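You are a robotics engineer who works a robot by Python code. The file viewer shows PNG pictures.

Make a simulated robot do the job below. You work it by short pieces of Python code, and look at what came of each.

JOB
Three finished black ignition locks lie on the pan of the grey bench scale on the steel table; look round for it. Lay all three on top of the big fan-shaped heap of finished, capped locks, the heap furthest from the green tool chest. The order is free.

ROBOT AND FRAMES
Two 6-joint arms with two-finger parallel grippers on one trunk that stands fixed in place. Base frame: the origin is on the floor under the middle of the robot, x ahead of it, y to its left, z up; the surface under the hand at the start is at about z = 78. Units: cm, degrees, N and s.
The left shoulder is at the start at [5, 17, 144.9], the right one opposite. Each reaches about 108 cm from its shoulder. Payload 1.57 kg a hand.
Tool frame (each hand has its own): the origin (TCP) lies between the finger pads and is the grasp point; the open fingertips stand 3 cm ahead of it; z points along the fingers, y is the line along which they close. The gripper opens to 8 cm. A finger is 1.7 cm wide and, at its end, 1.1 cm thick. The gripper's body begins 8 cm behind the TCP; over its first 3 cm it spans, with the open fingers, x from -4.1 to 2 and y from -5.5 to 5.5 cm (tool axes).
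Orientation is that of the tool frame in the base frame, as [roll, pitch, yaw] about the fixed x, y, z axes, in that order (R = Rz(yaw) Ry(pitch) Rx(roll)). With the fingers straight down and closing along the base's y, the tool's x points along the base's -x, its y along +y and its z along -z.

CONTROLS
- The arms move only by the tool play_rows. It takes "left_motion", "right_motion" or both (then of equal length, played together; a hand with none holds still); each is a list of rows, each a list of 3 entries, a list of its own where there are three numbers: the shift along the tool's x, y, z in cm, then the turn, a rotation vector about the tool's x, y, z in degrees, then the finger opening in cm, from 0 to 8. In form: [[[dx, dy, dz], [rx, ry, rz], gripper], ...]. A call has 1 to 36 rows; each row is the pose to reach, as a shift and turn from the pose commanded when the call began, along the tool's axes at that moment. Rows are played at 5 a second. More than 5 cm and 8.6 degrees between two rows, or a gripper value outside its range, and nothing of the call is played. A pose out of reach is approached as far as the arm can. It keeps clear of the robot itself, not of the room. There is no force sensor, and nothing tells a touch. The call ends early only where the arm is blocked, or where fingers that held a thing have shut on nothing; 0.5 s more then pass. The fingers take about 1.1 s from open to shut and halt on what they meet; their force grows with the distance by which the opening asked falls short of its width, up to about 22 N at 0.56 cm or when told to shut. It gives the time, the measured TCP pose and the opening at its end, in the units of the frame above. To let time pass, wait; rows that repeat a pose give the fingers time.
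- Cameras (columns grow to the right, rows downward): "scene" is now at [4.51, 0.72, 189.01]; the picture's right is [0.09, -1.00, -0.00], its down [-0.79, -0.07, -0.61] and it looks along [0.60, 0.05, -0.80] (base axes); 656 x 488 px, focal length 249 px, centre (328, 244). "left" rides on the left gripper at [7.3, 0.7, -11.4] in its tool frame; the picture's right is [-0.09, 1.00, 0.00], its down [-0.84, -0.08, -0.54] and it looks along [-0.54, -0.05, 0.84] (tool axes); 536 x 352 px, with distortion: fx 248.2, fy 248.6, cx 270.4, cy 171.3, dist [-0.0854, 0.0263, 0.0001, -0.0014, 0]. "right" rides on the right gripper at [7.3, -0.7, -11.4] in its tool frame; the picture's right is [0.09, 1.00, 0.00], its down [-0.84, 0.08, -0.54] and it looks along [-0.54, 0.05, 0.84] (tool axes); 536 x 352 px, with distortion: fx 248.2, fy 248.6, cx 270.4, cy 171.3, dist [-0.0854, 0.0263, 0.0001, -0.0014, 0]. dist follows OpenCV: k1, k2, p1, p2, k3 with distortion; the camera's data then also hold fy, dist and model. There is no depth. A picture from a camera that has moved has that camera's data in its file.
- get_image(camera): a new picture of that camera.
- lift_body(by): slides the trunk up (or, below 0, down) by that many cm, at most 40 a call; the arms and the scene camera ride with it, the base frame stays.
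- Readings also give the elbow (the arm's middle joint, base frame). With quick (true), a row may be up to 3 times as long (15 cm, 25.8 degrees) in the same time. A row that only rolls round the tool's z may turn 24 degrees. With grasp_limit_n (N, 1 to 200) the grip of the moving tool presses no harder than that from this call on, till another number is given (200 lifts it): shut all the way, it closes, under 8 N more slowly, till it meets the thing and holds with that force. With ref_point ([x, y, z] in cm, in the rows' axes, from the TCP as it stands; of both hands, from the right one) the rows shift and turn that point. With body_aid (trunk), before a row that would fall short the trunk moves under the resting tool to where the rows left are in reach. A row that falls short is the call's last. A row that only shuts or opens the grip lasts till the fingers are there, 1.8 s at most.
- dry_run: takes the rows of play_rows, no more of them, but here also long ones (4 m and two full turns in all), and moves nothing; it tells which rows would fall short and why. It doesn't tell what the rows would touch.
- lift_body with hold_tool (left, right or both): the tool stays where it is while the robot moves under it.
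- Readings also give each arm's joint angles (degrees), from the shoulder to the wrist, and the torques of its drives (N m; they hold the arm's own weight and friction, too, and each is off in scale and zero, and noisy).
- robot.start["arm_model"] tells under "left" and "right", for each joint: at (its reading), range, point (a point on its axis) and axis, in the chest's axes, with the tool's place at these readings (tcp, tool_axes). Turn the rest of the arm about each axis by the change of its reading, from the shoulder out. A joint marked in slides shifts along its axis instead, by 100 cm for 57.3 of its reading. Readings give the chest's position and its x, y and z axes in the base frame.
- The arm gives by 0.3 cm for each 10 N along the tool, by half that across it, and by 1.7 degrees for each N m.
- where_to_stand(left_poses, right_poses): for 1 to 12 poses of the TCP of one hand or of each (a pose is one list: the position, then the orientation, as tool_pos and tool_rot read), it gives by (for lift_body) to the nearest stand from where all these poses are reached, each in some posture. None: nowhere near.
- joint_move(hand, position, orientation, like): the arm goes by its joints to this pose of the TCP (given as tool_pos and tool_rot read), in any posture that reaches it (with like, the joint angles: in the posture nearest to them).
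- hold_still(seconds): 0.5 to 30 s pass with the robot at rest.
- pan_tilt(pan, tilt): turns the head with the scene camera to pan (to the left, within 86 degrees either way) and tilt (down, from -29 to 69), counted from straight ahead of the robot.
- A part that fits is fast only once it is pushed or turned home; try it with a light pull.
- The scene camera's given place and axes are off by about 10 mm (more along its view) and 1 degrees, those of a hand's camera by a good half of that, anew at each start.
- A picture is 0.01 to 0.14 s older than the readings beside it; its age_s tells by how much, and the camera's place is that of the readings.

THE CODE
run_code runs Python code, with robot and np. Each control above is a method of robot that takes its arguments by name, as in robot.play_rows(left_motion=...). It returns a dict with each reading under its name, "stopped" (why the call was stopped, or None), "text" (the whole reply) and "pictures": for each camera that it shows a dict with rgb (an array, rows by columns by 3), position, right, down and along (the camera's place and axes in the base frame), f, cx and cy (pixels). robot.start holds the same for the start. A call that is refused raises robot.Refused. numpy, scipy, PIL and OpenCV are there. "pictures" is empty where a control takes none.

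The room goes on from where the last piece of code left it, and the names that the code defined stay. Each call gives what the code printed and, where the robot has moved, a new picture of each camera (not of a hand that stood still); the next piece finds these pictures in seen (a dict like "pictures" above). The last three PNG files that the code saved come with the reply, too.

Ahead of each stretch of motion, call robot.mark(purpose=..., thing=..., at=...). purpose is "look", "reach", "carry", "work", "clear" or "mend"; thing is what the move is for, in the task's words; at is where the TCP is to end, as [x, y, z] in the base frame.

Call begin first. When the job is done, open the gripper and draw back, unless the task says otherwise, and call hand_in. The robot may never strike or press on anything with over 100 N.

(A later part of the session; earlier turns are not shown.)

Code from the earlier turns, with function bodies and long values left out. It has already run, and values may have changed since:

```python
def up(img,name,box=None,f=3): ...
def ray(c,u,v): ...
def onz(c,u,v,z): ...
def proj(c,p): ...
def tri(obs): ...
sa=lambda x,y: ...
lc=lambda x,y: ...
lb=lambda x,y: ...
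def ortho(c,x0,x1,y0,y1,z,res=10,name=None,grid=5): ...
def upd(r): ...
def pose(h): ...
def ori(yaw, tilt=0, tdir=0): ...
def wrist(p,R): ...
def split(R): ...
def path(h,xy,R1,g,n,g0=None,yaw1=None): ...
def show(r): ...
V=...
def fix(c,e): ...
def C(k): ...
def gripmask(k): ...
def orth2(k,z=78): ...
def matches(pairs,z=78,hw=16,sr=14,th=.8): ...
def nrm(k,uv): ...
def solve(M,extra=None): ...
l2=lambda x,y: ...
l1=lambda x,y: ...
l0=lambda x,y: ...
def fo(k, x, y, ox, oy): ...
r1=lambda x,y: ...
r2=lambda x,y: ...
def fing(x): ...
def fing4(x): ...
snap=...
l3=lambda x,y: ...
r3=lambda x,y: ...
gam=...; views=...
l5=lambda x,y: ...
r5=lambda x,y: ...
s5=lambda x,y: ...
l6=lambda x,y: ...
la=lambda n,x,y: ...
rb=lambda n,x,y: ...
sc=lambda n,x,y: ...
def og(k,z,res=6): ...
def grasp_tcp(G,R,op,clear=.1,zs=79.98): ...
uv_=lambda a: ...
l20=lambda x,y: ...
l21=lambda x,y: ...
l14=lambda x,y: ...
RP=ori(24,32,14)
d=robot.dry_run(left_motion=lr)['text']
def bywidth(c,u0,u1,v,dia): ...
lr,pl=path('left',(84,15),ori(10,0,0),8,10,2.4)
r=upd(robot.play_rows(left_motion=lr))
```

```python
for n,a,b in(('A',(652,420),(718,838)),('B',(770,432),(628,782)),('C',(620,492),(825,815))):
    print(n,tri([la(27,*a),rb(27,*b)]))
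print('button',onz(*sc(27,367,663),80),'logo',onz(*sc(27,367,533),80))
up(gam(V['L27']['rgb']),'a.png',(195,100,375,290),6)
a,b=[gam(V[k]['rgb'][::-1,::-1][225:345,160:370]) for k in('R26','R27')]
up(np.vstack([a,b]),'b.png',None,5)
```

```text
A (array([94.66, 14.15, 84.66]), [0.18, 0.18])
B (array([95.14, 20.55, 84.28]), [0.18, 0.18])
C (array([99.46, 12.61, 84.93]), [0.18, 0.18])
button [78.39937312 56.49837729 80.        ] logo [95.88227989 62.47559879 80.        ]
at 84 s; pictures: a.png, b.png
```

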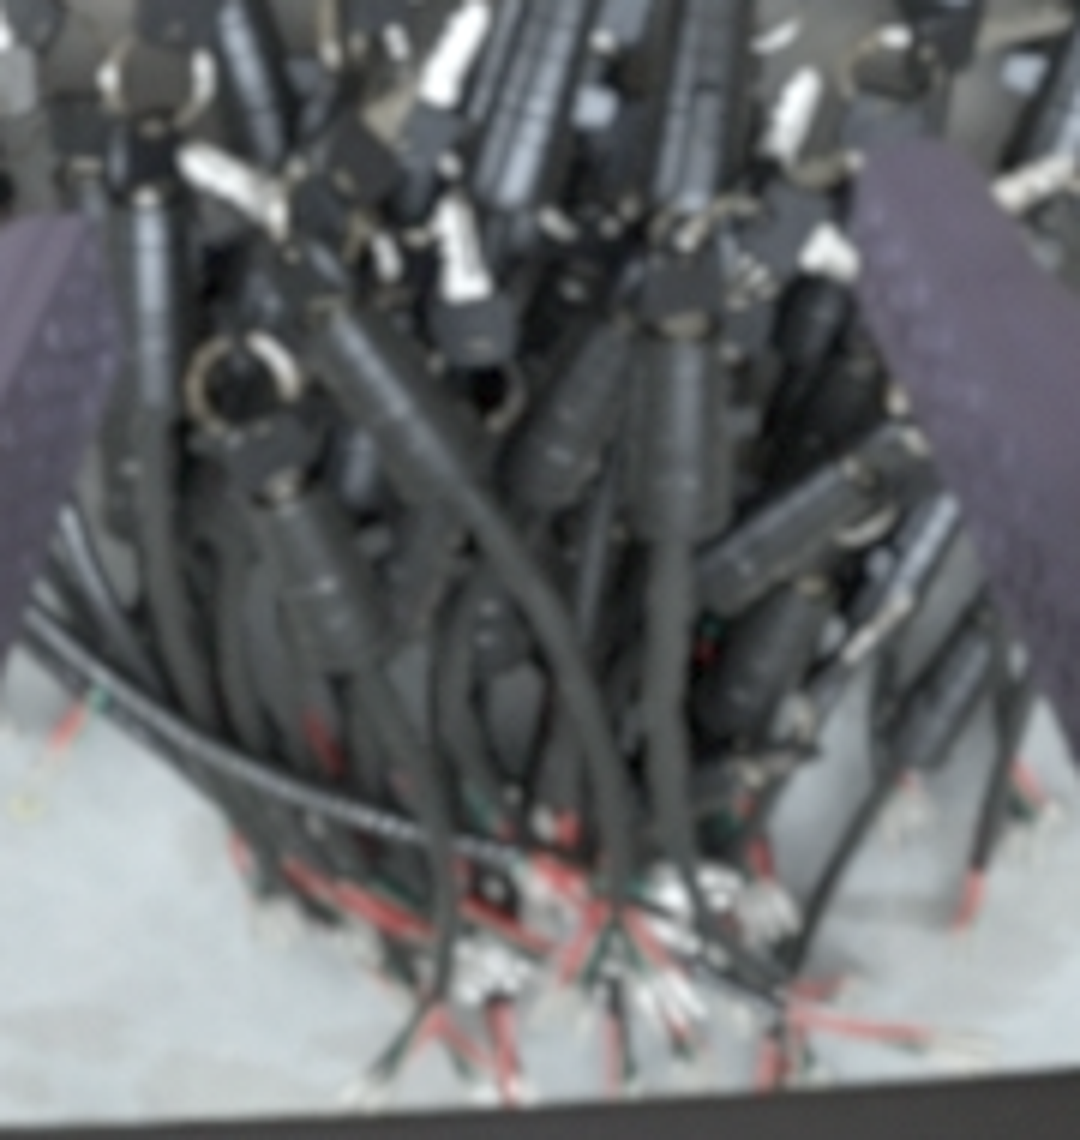

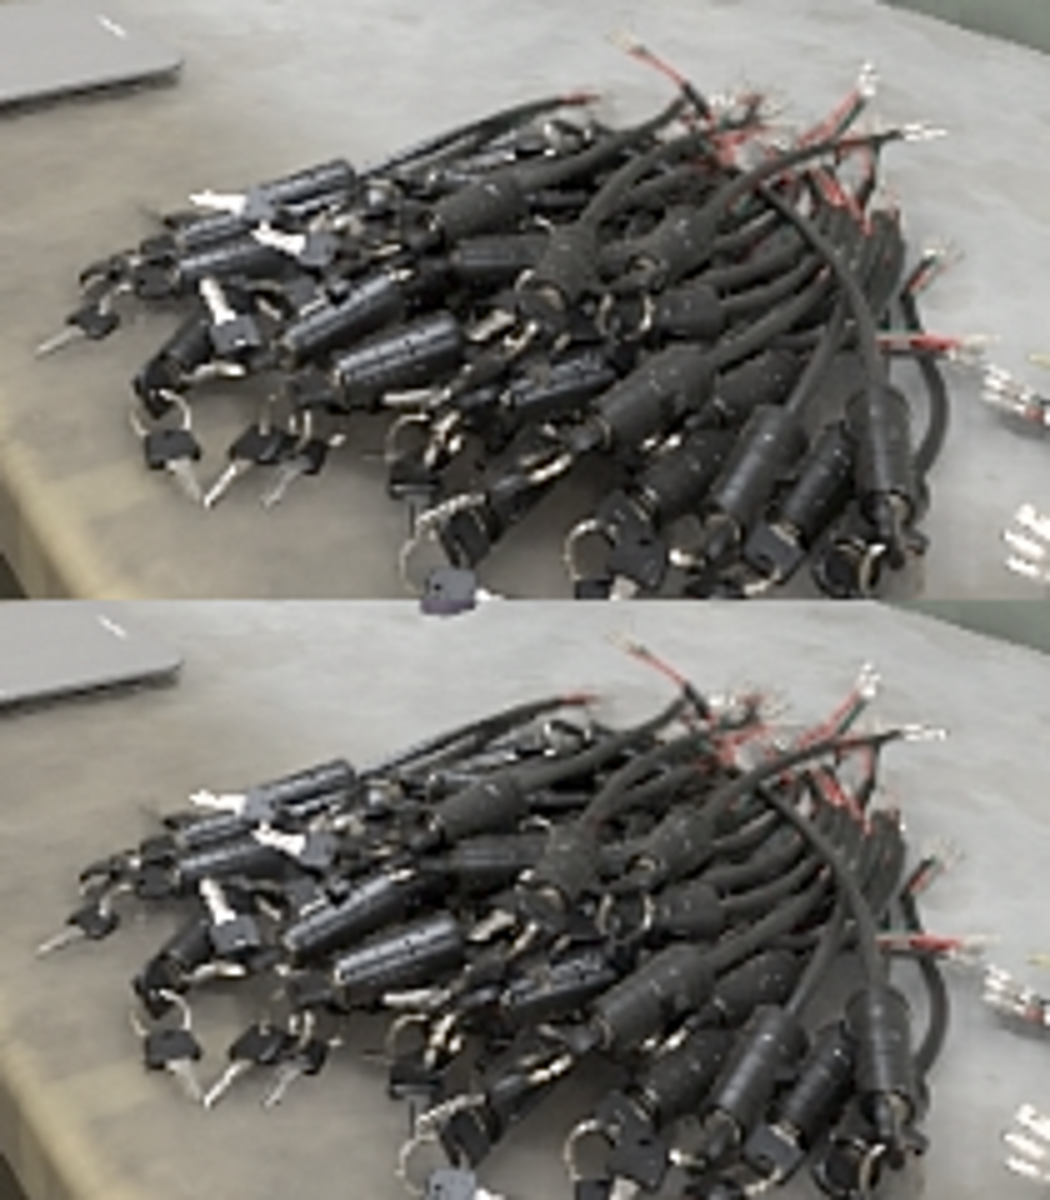

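Request:
hand_in()

```text
Handed in.
```

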